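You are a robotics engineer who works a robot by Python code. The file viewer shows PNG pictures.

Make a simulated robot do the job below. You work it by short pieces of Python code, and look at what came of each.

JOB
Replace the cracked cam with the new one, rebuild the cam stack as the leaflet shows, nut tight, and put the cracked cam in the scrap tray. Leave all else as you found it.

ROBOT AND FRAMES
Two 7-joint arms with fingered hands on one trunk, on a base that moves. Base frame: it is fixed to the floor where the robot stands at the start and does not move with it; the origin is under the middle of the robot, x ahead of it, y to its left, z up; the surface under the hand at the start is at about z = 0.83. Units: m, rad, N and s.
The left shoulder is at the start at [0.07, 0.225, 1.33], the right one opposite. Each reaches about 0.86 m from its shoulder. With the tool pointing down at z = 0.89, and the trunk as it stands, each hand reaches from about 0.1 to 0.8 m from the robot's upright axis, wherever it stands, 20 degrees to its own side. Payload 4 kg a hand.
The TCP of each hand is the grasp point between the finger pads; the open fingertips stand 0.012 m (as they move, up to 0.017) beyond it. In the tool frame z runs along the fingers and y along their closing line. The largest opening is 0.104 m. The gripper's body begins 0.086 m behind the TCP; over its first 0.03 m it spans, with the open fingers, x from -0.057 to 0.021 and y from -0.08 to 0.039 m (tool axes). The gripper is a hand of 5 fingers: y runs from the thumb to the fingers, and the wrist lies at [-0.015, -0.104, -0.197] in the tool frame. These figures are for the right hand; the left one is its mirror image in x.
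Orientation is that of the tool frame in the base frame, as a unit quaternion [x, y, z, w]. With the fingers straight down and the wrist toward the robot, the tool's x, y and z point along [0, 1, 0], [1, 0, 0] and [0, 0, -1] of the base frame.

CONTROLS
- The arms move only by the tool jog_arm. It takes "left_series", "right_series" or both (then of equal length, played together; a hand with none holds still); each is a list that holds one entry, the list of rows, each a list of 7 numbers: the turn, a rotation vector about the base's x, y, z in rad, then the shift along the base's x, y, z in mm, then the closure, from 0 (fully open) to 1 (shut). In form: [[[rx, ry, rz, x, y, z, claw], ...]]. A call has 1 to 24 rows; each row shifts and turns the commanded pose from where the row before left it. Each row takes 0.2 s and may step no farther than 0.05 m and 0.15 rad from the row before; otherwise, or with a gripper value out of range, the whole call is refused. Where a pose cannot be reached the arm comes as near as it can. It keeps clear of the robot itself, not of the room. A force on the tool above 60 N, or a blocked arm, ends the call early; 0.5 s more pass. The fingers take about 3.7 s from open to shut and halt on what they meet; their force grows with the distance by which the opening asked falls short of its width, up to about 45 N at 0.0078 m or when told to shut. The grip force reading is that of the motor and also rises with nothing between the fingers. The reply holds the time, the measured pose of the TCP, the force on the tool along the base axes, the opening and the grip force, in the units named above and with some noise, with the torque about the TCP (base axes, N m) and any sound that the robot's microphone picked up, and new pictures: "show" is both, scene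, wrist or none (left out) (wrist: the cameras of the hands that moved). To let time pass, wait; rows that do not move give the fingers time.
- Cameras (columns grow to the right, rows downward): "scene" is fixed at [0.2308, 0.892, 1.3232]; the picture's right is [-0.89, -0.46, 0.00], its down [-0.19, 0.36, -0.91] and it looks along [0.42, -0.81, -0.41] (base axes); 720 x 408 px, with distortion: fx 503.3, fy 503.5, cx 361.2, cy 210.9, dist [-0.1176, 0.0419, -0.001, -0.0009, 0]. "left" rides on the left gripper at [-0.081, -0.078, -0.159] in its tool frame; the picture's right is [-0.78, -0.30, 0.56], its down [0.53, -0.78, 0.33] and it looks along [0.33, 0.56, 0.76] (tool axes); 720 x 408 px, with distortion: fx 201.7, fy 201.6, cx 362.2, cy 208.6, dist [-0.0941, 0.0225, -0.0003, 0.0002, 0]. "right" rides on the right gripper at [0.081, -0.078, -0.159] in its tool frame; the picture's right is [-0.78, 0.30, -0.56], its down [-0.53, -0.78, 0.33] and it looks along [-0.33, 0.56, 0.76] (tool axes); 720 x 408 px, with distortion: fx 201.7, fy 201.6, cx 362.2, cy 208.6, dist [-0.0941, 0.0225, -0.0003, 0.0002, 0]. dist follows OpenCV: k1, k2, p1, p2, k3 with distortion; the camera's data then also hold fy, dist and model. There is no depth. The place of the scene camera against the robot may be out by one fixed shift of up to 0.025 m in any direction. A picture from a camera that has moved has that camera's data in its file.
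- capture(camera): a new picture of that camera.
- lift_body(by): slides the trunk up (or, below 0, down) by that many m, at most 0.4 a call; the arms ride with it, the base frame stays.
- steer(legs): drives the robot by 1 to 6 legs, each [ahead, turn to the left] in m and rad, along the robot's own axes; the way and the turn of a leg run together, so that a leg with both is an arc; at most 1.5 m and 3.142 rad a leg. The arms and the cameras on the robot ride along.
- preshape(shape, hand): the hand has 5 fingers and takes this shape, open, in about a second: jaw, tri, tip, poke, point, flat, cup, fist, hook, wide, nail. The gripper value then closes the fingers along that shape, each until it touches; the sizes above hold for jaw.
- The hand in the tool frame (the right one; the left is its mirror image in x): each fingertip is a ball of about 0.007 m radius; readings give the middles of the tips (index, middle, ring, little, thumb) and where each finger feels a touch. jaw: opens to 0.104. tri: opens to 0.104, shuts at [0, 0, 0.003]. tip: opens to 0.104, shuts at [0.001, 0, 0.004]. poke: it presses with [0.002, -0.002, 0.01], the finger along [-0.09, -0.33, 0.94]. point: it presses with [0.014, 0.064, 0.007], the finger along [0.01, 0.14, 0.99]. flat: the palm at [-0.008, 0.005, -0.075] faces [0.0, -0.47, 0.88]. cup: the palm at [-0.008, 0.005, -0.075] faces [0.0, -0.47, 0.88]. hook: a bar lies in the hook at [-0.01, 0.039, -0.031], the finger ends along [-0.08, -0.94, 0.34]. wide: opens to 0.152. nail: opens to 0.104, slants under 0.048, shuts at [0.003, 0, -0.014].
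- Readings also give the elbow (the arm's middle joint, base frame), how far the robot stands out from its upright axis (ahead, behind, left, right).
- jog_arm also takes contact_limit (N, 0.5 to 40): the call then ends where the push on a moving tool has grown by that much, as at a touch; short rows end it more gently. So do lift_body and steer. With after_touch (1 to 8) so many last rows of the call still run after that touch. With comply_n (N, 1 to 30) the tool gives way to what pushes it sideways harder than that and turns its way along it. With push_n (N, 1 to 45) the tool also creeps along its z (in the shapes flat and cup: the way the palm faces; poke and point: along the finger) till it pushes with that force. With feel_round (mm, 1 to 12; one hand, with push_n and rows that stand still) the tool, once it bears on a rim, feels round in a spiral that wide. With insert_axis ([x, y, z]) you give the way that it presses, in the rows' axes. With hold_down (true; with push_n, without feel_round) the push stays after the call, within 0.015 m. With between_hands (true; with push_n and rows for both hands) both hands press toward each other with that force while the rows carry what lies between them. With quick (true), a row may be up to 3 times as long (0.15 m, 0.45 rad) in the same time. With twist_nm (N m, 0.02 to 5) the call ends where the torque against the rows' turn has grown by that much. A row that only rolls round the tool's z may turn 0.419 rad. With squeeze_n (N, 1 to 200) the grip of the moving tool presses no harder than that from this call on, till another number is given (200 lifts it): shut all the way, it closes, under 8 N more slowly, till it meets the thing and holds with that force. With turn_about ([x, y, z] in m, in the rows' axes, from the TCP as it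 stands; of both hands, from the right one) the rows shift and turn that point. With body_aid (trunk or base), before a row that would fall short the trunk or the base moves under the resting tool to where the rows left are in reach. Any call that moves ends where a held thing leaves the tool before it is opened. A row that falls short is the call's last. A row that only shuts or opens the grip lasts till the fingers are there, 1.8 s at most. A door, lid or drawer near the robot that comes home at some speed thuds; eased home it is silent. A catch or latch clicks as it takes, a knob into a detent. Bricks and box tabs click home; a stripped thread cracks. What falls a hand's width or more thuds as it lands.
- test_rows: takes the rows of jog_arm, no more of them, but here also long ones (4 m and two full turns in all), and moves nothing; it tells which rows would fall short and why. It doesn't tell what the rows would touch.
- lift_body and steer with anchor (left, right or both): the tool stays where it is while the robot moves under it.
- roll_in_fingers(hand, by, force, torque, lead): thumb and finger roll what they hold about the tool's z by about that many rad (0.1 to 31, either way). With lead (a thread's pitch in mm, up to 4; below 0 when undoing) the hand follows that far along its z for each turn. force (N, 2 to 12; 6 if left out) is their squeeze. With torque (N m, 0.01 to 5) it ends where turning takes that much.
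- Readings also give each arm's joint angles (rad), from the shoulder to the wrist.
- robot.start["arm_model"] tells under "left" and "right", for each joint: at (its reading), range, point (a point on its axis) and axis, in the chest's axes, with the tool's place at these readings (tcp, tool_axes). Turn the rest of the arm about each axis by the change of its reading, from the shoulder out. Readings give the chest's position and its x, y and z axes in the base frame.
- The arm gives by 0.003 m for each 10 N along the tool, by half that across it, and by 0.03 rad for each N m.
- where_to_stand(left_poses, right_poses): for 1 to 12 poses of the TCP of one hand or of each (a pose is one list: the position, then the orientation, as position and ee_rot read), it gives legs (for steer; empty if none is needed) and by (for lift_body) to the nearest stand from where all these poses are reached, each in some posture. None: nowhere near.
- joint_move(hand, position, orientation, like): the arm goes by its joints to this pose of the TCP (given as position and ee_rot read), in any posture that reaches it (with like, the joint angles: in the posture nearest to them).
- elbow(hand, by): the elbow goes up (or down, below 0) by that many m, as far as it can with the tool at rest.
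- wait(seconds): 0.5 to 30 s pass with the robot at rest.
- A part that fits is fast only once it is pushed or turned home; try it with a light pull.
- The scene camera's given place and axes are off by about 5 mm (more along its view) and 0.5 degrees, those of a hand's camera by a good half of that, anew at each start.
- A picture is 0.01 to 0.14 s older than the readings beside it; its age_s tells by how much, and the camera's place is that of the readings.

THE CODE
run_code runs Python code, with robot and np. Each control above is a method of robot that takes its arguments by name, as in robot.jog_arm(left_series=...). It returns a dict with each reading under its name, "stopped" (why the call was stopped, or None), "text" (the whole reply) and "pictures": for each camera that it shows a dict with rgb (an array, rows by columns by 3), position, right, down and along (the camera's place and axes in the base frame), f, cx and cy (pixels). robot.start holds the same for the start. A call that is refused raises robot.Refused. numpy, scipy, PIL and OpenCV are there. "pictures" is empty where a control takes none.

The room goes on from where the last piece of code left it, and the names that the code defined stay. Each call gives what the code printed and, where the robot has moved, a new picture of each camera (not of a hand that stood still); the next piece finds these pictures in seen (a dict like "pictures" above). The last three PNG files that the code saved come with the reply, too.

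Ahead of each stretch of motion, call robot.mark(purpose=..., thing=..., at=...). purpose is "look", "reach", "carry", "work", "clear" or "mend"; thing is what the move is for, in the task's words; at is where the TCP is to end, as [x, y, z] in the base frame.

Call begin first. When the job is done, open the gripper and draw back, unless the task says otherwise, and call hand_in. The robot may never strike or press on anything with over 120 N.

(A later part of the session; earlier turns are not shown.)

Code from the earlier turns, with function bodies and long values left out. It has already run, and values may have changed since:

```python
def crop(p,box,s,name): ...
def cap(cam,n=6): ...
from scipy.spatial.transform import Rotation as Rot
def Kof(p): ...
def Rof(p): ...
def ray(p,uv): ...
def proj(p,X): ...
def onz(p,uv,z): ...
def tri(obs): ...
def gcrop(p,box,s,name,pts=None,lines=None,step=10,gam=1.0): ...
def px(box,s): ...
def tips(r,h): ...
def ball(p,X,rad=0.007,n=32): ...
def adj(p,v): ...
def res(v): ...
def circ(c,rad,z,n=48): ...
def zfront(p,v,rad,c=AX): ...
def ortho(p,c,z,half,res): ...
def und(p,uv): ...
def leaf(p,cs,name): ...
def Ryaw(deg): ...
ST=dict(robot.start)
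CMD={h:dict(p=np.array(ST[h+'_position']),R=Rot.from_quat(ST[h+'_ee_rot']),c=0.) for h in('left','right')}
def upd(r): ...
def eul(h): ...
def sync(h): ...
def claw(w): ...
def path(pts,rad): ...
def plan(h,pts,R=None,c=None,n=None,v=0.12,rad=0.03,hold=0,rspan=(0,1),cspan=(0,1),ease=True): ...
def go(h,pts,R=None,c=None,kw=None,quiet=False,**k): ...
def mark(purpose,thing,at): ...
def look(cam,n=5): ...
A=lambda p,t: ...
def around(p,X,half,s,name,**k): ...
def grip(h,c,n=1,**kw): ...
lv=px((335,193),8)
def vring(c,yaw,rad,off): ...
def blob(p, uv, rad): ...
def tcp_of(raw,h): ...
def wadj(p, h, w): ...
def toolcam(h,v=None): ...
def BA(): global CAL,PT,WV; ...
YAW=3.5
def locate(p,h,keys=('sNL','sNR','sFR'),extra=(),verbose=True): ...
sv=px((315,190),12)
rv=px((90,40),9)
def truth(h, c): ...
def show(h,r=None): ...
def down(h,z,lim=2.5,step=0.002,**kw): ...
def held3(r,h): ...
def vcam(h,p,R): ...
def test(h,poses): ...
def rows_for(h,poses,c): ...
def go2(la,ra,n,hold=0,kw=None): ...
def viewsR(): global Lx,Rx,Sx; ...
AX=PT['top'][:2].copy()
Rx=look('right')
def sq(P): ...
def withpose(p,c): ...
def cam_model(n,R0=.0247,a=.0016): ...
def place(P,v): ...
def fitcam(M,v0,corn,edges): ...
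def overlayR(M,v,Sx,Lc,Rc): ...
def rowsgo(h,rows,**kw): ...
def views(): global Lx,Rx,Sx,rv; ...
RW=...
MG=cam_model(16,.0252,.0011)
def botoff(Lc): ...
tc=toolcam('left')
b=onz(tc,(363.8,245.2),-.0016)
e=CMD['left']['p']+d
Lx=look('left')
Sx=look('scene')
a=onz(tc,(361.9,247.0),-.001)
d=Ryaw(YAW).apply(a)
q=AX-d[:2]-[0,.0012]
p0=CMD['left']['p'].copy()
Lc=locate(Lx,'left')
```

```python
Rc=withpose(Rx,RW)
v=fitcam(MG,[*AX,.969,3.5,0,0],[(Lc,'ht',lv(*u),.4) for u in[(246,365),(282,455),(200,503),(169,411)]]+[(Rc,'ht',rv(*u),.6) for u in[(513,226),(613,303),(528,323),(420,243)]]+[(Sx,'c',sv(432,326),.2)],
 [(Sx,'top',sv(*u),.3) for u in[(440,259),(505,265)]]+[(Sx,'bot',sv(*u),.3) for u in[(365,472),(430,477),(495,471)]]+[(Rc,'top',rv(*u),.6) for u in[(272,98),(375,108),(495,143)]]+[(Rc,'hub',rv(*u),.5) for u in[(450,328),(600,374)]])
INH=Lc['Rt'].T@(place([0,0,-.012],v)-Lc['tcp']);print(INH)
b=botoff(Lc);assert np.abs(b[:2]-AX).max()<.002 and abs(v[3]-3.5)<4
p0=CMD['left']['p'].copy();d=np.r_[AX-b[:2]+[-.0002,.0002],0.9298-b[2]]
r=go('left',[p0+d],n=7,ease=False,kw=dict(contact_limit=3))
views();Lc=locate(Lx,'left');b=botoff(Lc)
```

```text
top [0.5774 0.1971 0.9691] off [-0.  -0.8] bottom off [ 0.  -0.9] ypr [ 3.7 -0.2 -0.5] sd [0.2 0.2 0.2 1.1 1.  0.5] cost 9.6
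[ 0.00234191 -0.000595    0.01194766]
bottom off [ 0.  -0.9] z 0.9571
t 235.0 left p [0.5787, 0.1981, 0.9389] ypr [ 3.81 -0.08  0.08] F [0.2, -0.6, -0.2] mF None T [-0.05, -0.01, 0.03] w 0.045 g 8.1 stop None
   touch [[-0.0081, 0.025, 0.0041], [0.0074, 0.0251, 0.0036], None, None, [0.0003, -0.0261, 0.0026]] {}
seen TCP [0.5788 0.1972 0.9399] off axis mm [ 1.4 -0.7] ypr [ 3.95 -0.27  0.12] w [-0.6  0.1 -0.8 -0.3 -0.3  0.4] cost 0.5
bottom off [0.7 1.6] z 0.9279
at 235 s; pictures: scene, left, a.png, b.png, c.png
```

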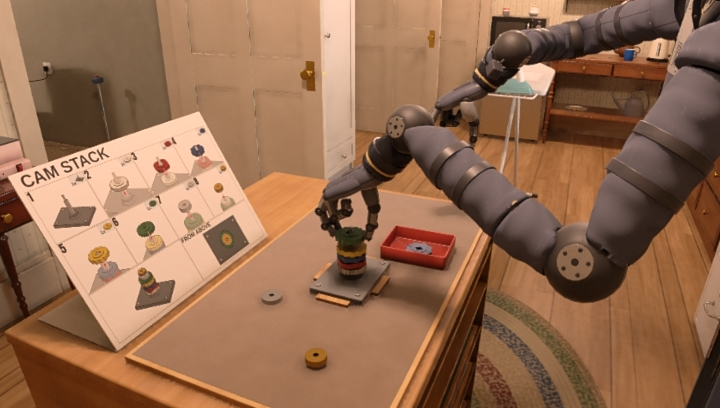

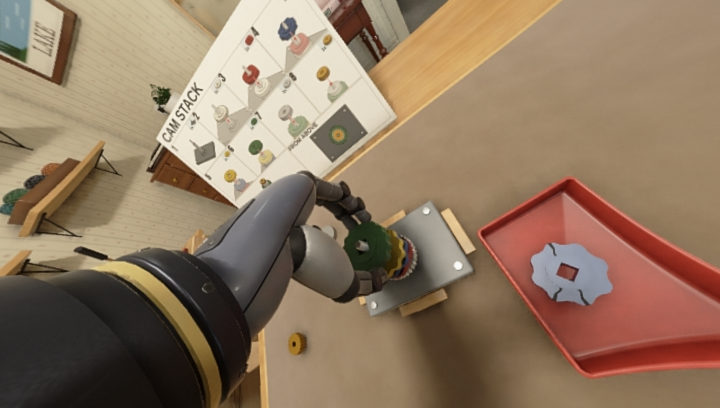

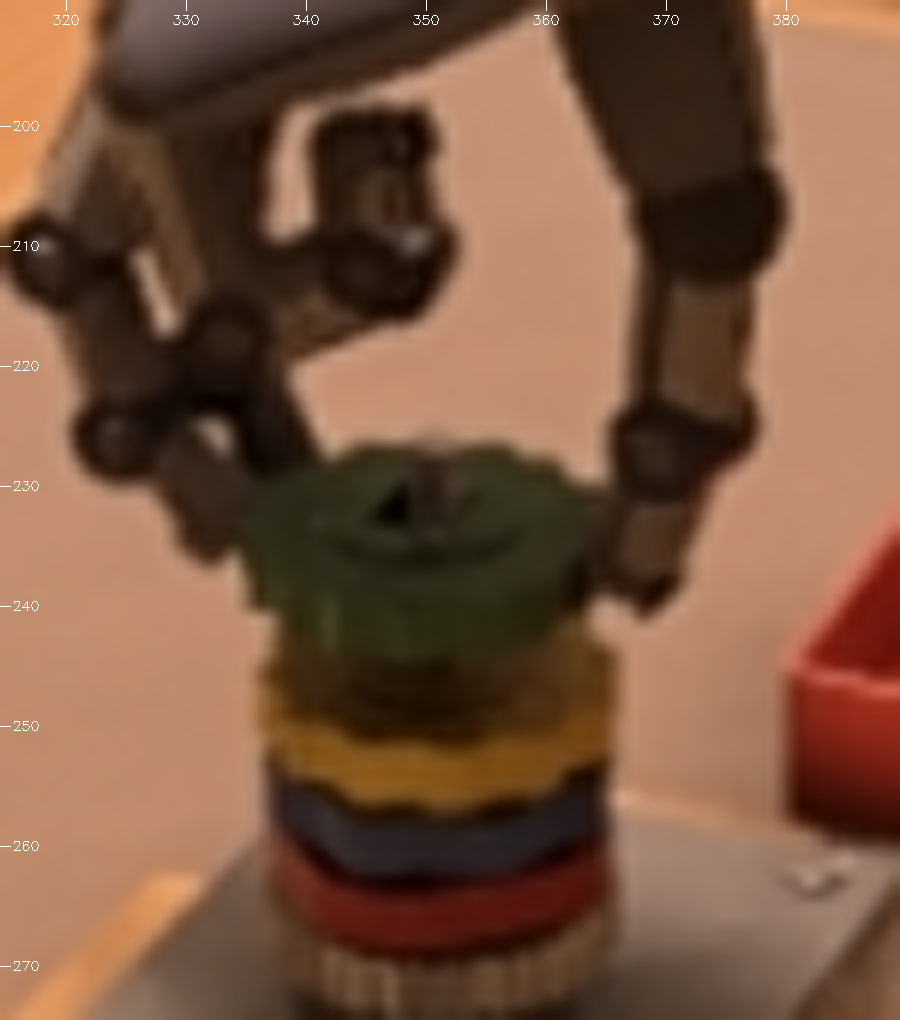

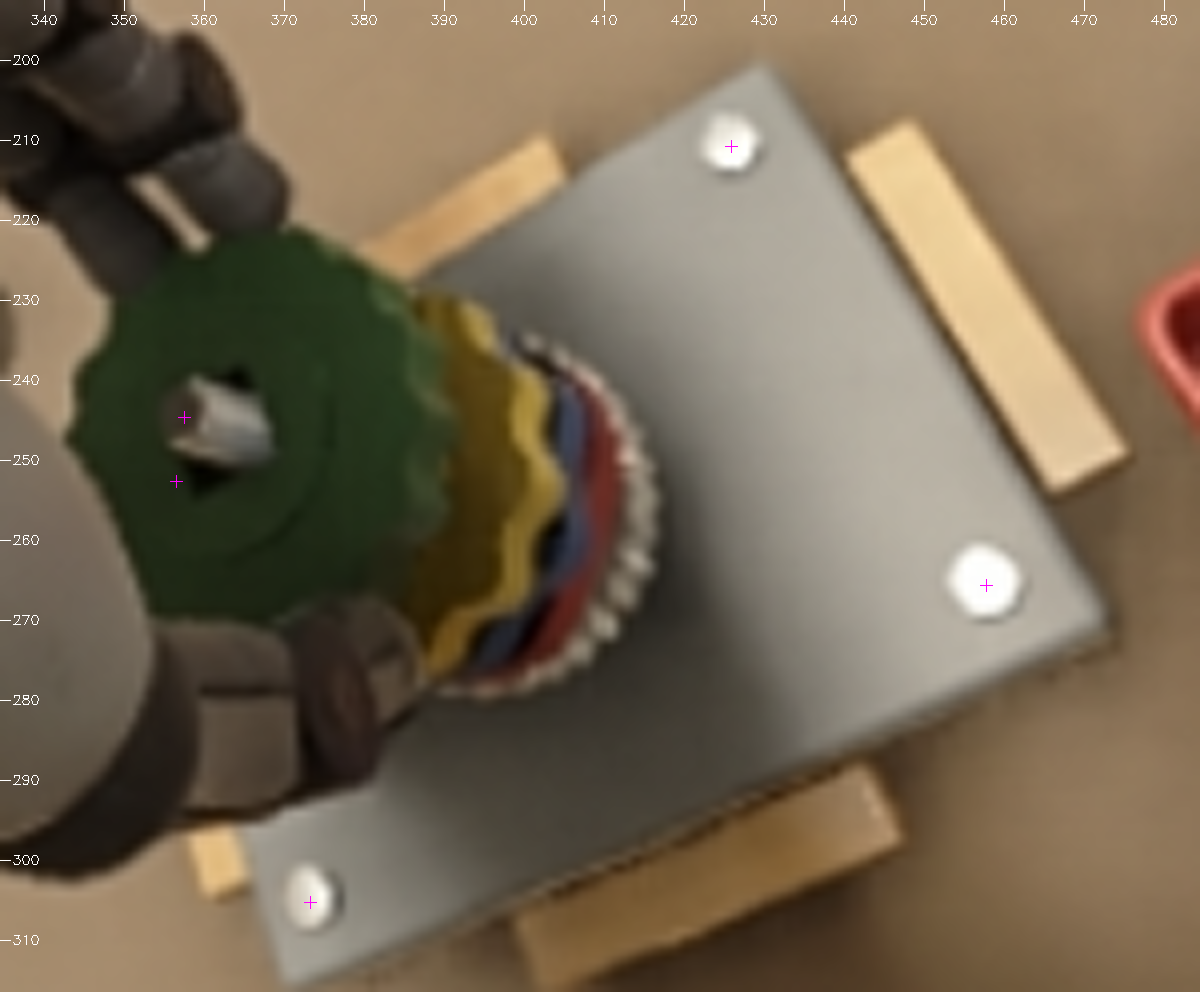

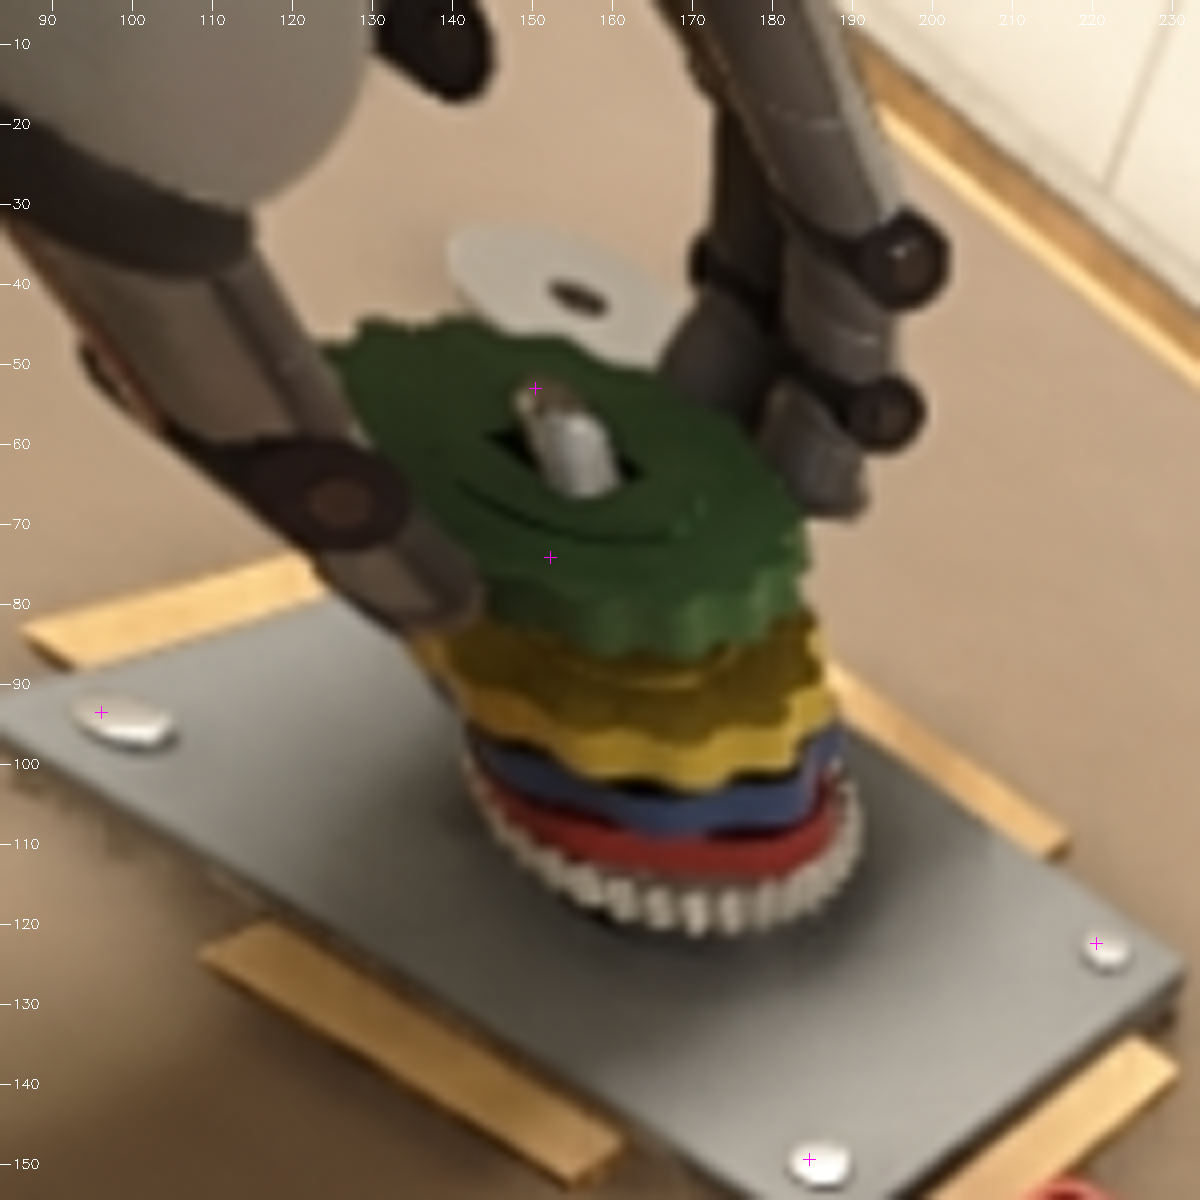

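```python
r=rowsgo('left',[[-.7,-1.5,0],[0,0,0]])
Lx=look('left');Lc=locate(Lx,'left');b=botoff(Lc)
if np.abs(b[:2]-AX).max()<.0007:
    d=(AX-b[:2])*500
    r=rowsgo('left',[[*d,-.7],[0,0,-1.5]]+[[0,0,-2.2]]*6,contact_limit=4)
views();Lc=locate(Lx,'left');b=botoff(Lc)
```

```text
t 235.6 left p [0.5774, 0.1965, 0.9398] ypr [ 3.81 -0.08  0.08] F [0.4, 0.3, -0.6] mF None T [0.02, -0.01, 0.01] w 0.045 g 8.3 stop None
   touch [[-0.008, 0.0241, 0.0037], [0.0088, 0.0248, 0.004], None, None, [0.0002, -0.0261, 0.003]] {}
seen TCP [0.5783 0.1958 0.9401] off axis mm [ 0.8 -2.1] ypr [ 3.96 -0.12  0.03] w [-0.5  0.4 -0.7 -0.7 -0.3  0.5] cost 0.6
bottom off [0.1 0.2] z 0.9281
t 237.6 left p [0.5786, 0.1951, 0.9269] ypr [ 3.89 -0.32  0.17] F [0.0, -0.6, 2.1] mF None T [0.0, -0.03, 0.03] w 0.0457 g 7.9 stop None
   touch [[-0.0075, 0.0233, 0.0047], [0.008, 0.0249, 0.0044], None, None, [0.0005, -0.0256, 0.0026]] {}
seen TCP [0.5781 0.1948 0.9274] off axis mm [ 0.7 -3.1] ypr [ 4.01 -0.42  0.02] w [ 0.5  0.1 -1.  -1.6 -1.6  0.6] cost 2.2
bottom off [-0.  -0.8] z 0.9155
at 238 s; pictures: scene, left, a.png, b.png, c.png
```

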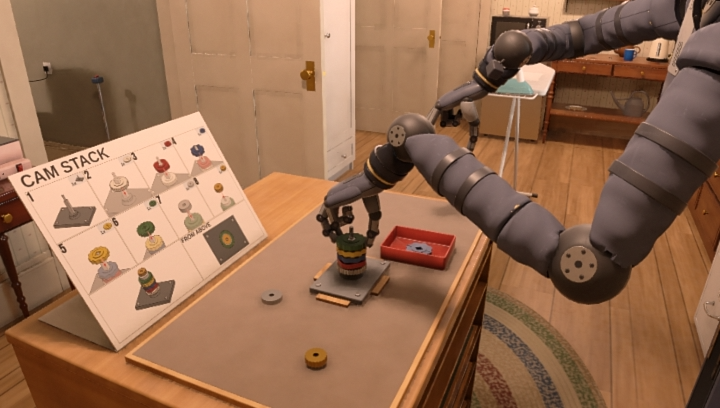

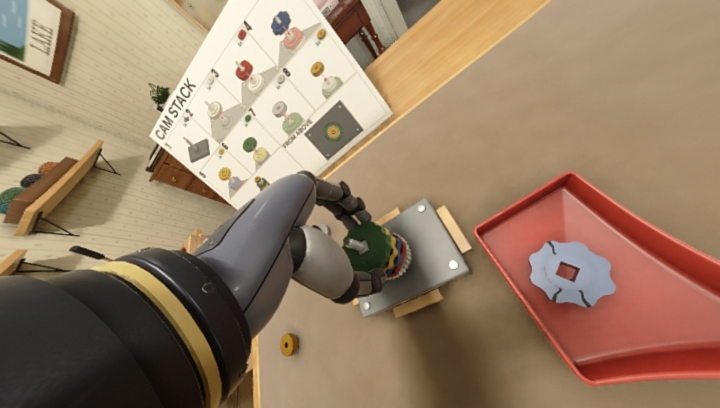

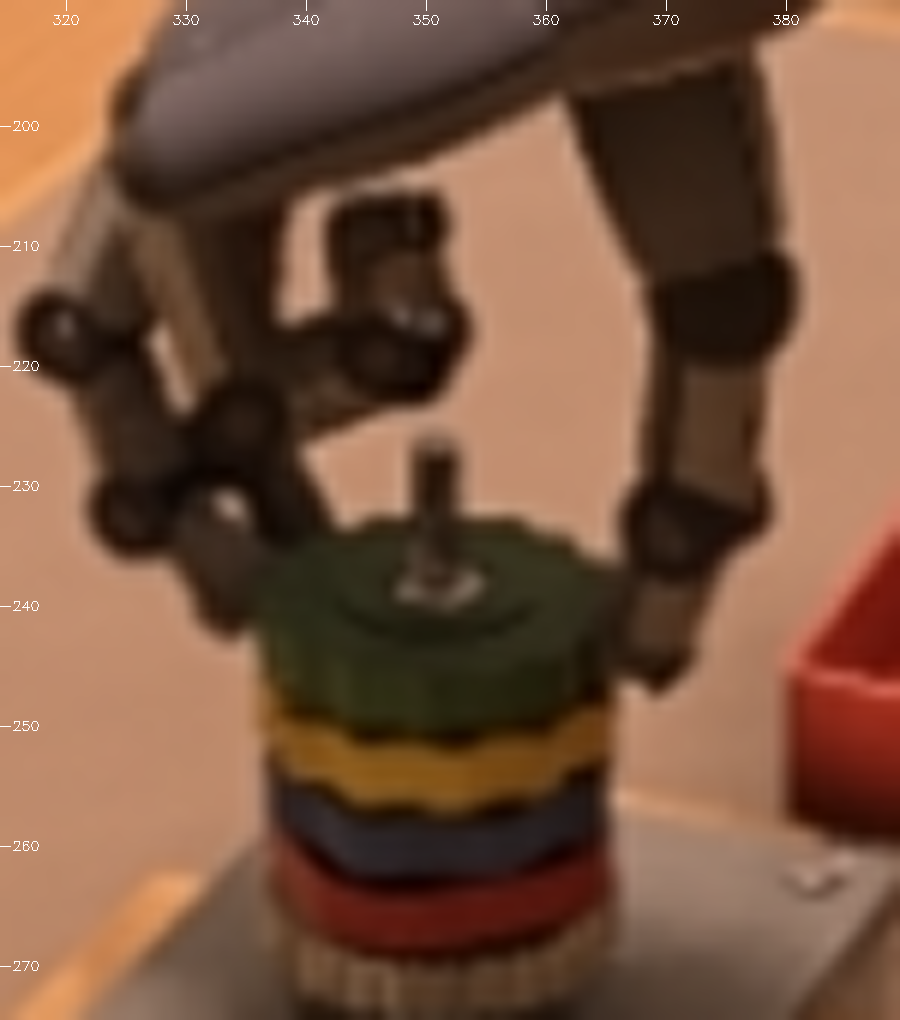

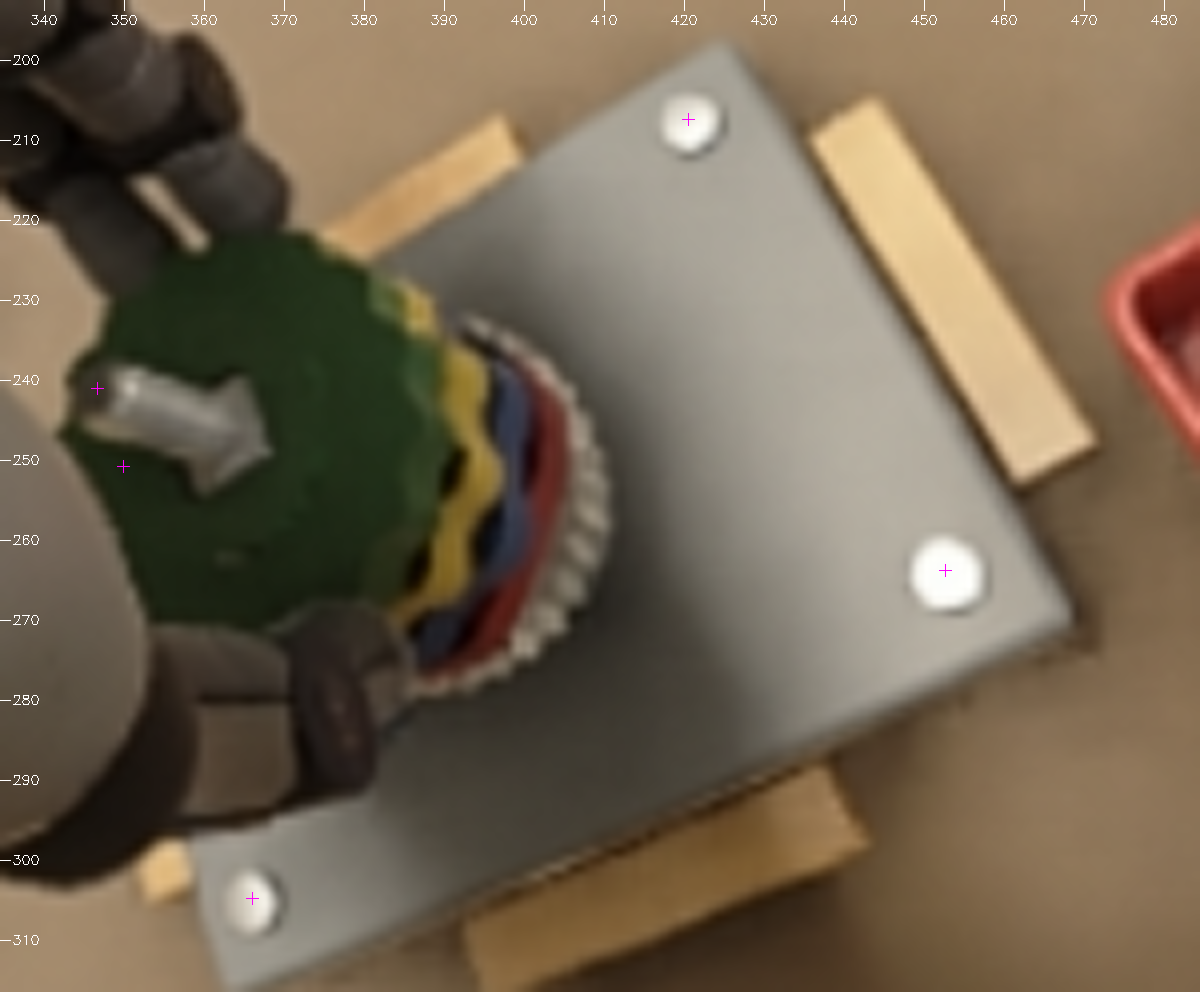

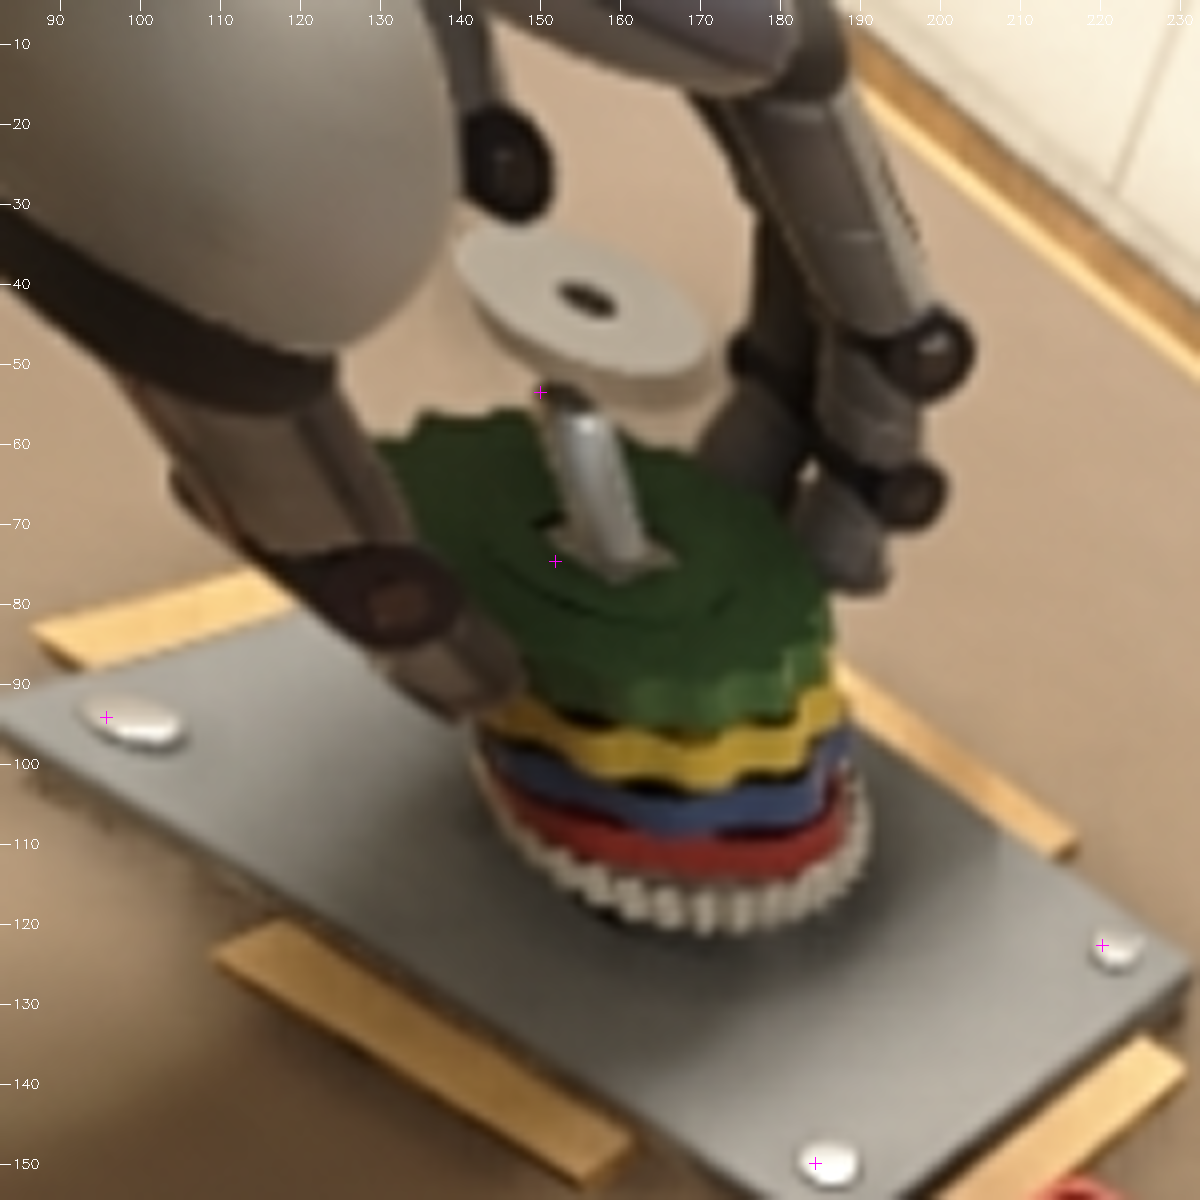

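```python
mark('clear','green cam',CMD['left']['p'])
r=upd(robot.jog_arm(left_series=[[[0,0,0,0,0,1.0,1.0],[0,0,0,0,0,0,claw(.064)]]]));CMD['left']['p'][2]+=.001;CMD['left']['c']=claw(.064);show('left',r)
p0=CMD['left']['p'].copy();SP=np.array([0.6707,0.3148]);q=SP+[0,-.001];print(p0)
mark('reach','spacer',[*SP,0.854])
r=go('left',[[p0[0],p0[1],1.01],[*q,0.98],[*q,0.864]],c=claw(.05),rad=[0.035,0.06],n=16,hold=1,cspan=(.4,.8))
Lx=look('left');Sx=look('scene');Rx=look('right')
gcrop(Lx,(320,200,410,290),10,'b.png');lt=px((320,200),10);fa=around(Sx,[*SP,.855],35,13,'a.png');fc=around(Rx,[*SP,.855],40,11,'c.png')
```

```text
t 239.2 left p [0.5791, 0.1951, 0.9264] ypr [ 3.97 -0.16  0.17] F [0.7, -0.7, 0.0] mF None T [-0.01, 0.01, -0.03] w 0.0623 g 0.0 stop None
   touch None {}
[0.57810125 0.19368653 0.92734515]
t 243.0 left p [0.6724, 0.3177, 0.8644] ypr [ 3.97 -0.32  0.17] F [0.0, 1.1, 0.4] mF None T [0.03, 0.01, -0.01] w 0.0503 g 0.1 stop None
   touch None {}
at 243 s; pictures: scene, left, b.png, a.png, c.png
```

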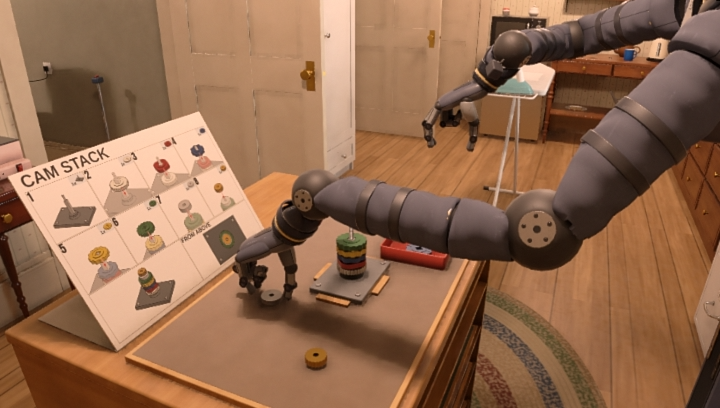

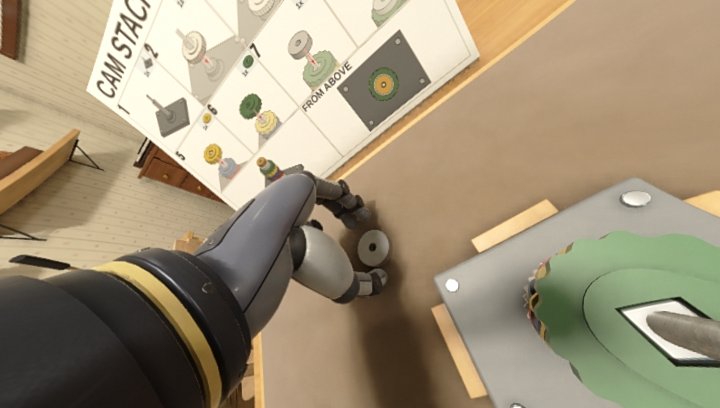

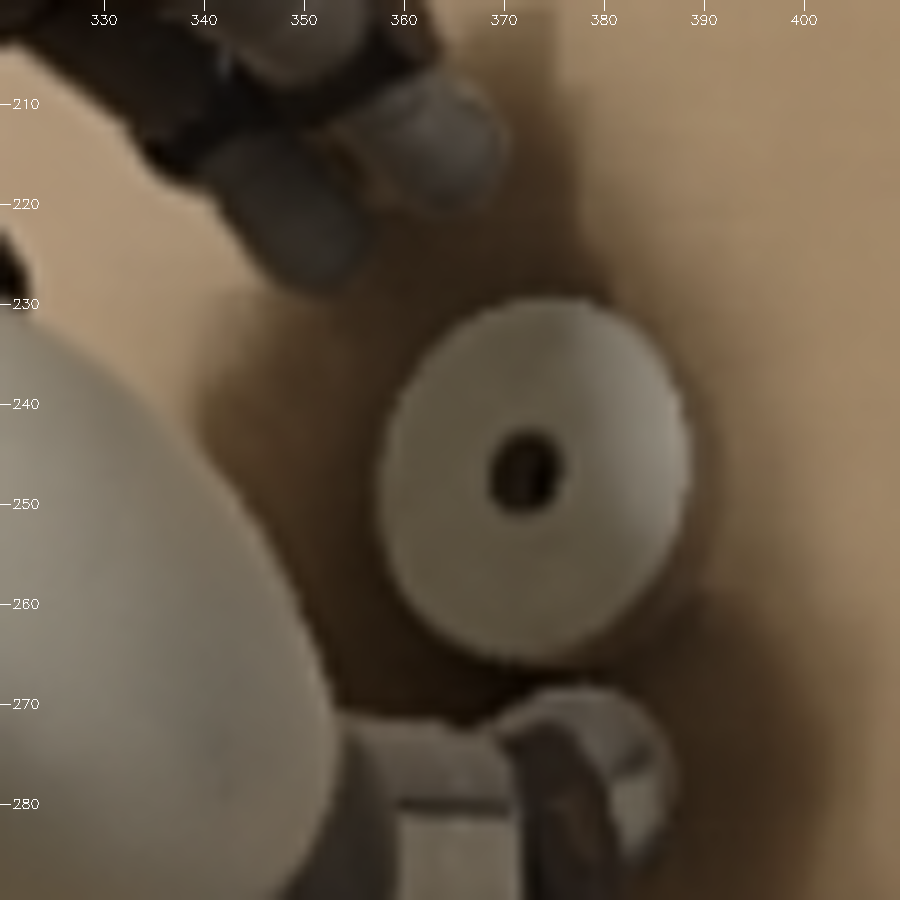

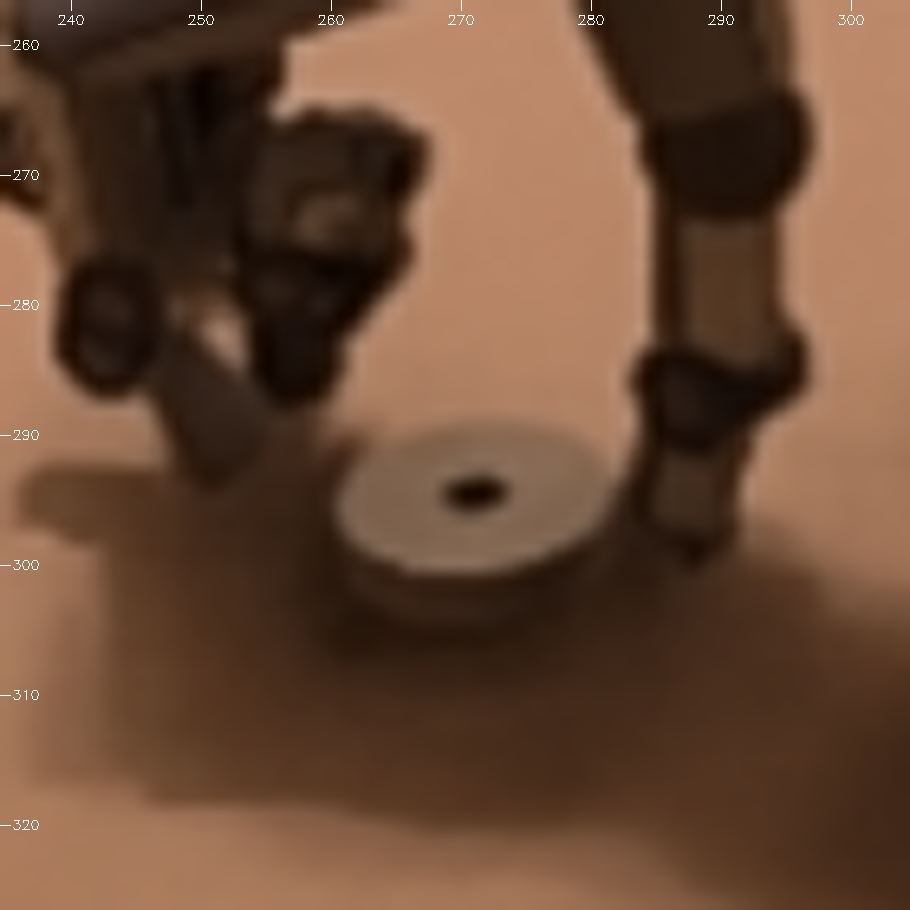

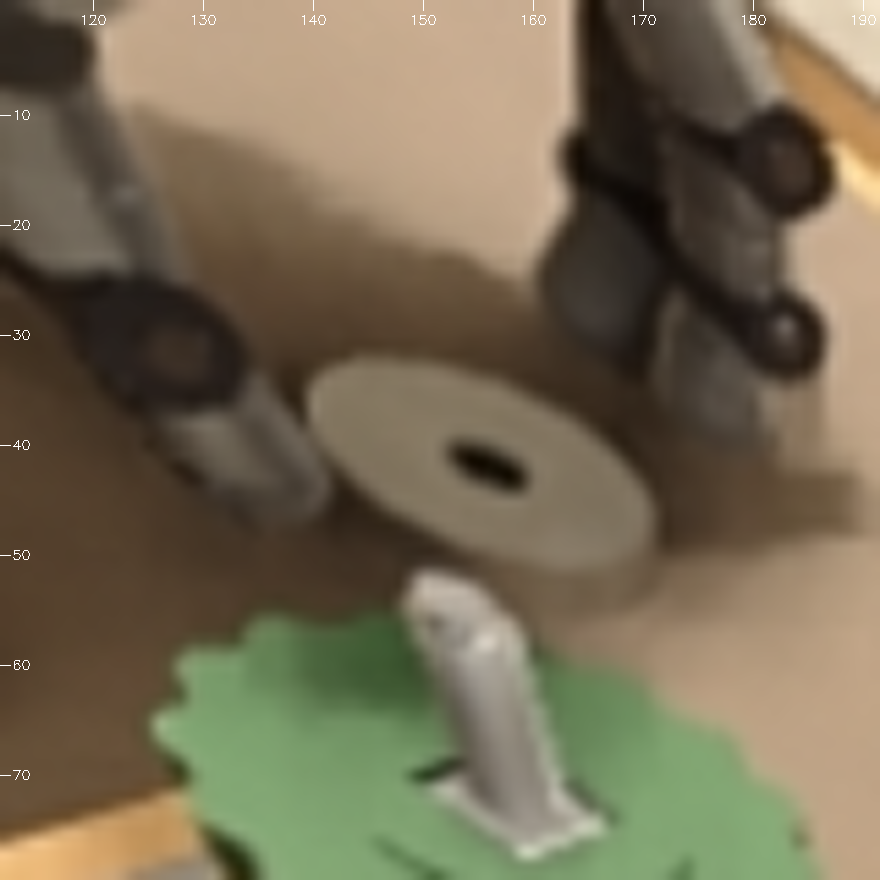

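```python
a=onz(tc,lt(526,474),.013);d=Ryaw(YAW).apply(a-np.array([0.0003,0.0,0]));d[2]=0;print(a,d)
e=CMD['left']['p']+d;e[2]=0.857
r=go('left',[e],R=Rot.from_euler('y',-1.0,degrees=True)*Ryaw(YAW),c=claw(.044),n=3,ease=False,quiet=True)
r=down('left',0.849,lim=3,step=.0015)
Lx=look('left');Sx=look('scene');Rx=look('right')
gcrop(Lx,(320,200,410,290),10,'b.png',gam=.7);fa=around(Sx,[*SP,.855],35,13,'a.png',gam=.7);fc=around(Rx,[*SP,.855],40,11,'c.png',gam=.7);print(r['left_fingertips'])
```

```text
[-0.00093307 -0.00049376  0.013     ] [-0.00041756 -0.00126092  0.        ]
t 245.4 left p [0.6709, 0.315, 0.8544] ypr [ 3.89 -0.97  0.03] F [0.7, -0.5, 1.4] mF None T [-0.05, 0.05, -0.02] w 0.044 g 0.0 stop stopped in row 4 (left hand): the force on the tool changed by as much as was asked; the commanded pose now lies on the row's line, as far along as the tool got
   touch [None, None, None, None, [-0.004, -0.0343, 0.0121]] {}
[[-0.0093, 0.0286, 0.0042], [0.0089, 0.028, 0.0041], [0.0245, -0.007, -0.0546], [0.0363, -0.0088, -0.0614], [0.0001, -0.0299, 0.0027]]
at 245 s; pictures: scene, left, b.png, a.png, c.png
```

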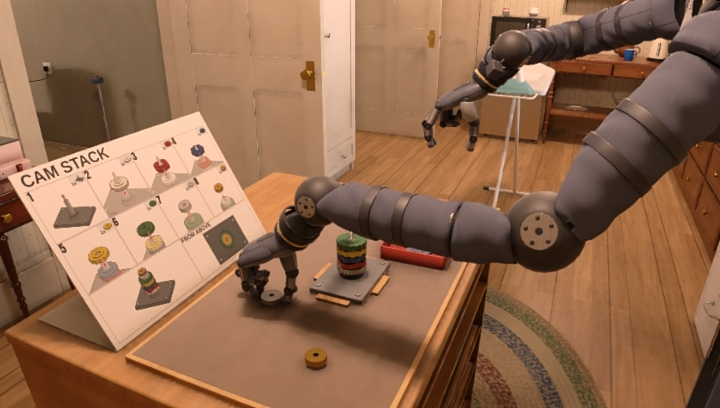

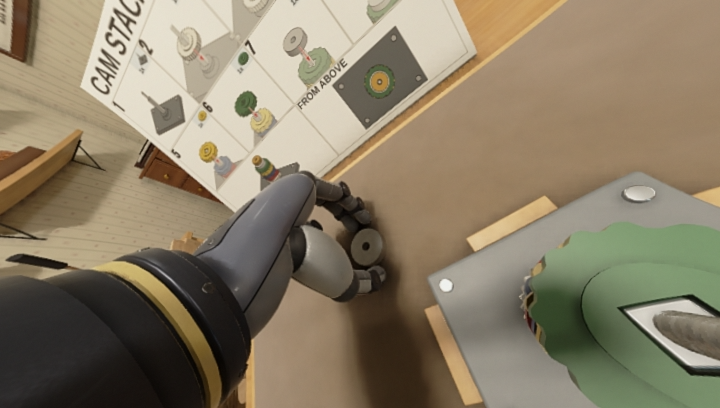

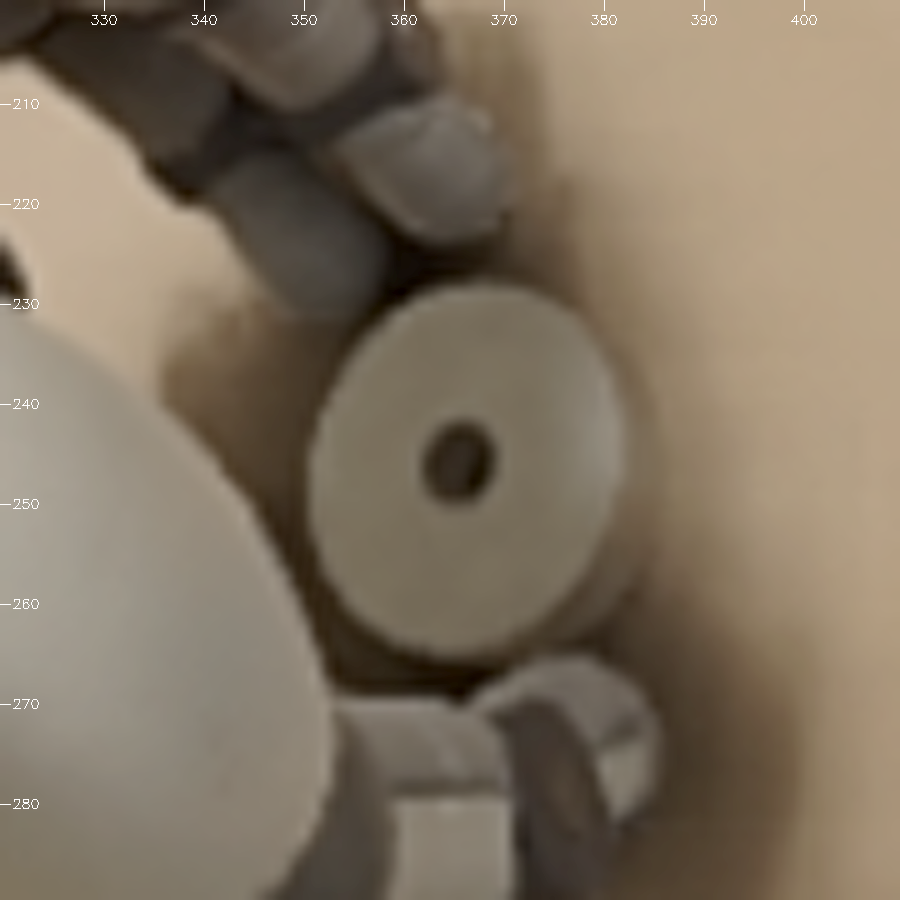

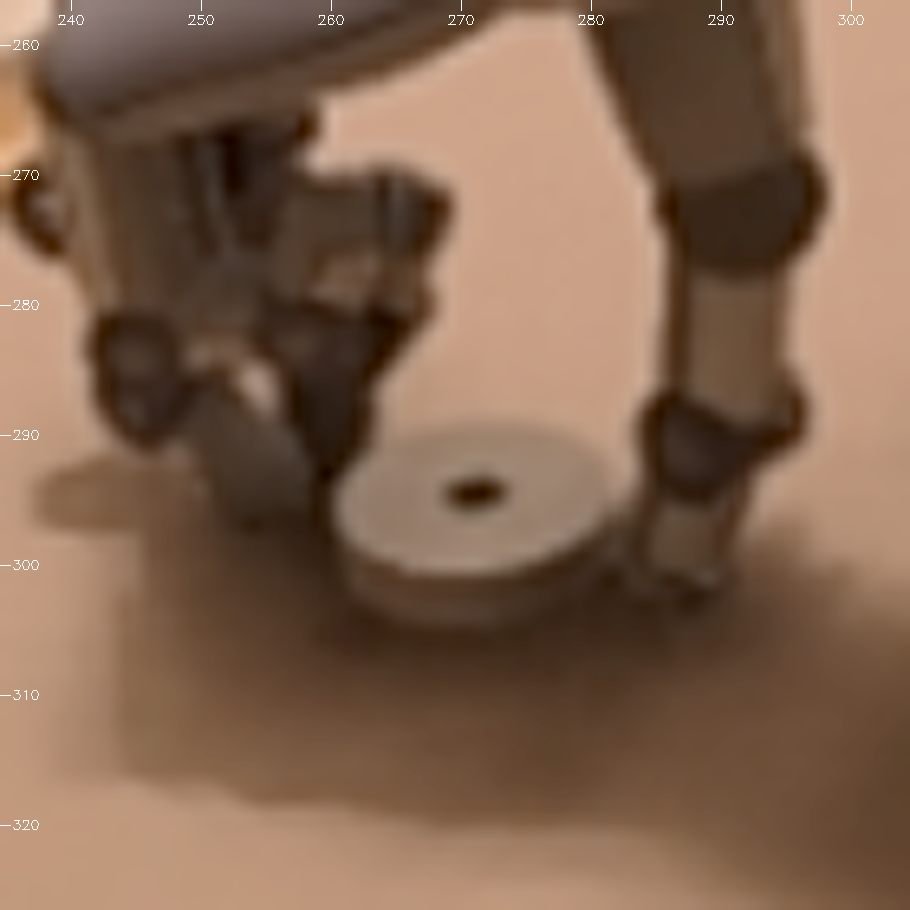

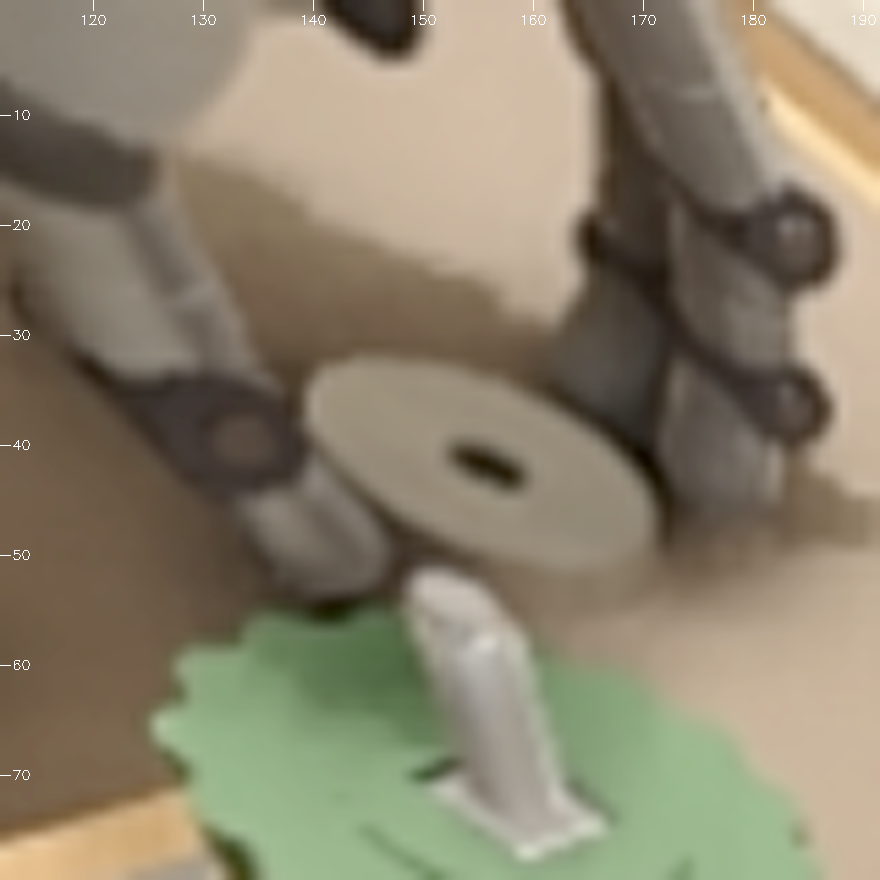

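```python
th=np.radians(1.1)
rows=[[0,th,0,0,0,-.55,claw(.044)],[0,th,0,0,0,-.55,claw(.044)],[0,0,0,0,0,0,claw(.044)],[0,0,0,0,0,0,1.],[0,0,0,0,0,0,1.],[0,0,0,0,0,0,1.]]
r=upd(robot.jog_arm(left_series=[rows],squeeze_n=6,push_n=2.5));show('left',r);print(r['left_fingertips']);print(r['text'][-300:])
CMD['left']['c']=1.;CMD['left']['R']=Rot.from_euler('y',2*th)*CMD['left']['R'];CMD['left']['p'][2]=r['left_position'][2]
Lx=look('left');Sx=look('scene');Rx=look('right')
gcrop(Lx,(320,200,410,290),10,'b.png',gam=.7);fa=around(Sx,[*SP,.855],35,13,'a.png',gam=.7);fc=around(Rx,[*SP,.855],40,11,'c.png',gam=.7)
```

```text
t 248.0 left p [0.6705, 0.3152, 0.8542] ypr [3.89 0.98 0.13] F [0.3, -0.7, 2.7] mF [0.91, -0.02, 2.47] T [0.02, -0.07, 0.03] w 0.0282 g 6.3 stop None
   touch [[-0.0062, 0.0146, 0.0041], [0.008, 0.0163, 0.0072], None, None, [0.0014, -0.018, 0.0042]] {}
[[-0.008, 0.0191, 0.004], [0.0095, 0.0203, 0.0037], [0.0248, -0.0075, -0.0629], [0.0362, -0.007, -0.0682], [0.0006, -0.0233, 0.0034]]
low a turn about the tool's z of: [0.873, -1.396]
trunk travel left (down, up): [-0.824, 0.116]
robot x, y, heading: [0.0022, -0.0066, 0.0]
stands out: [0.728, 0.27, 0.395, 0.493]
chest position: [-0.0008, -0.0001, 1.3291]
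chest axes: [[1.0, 0.0, 0.0001], [0.0, 1.0, 0.0002], [-0.0001, -0.0002, 1.0]]
at 248 s; pictures: scene, left, b.png, a.png, c.png
```

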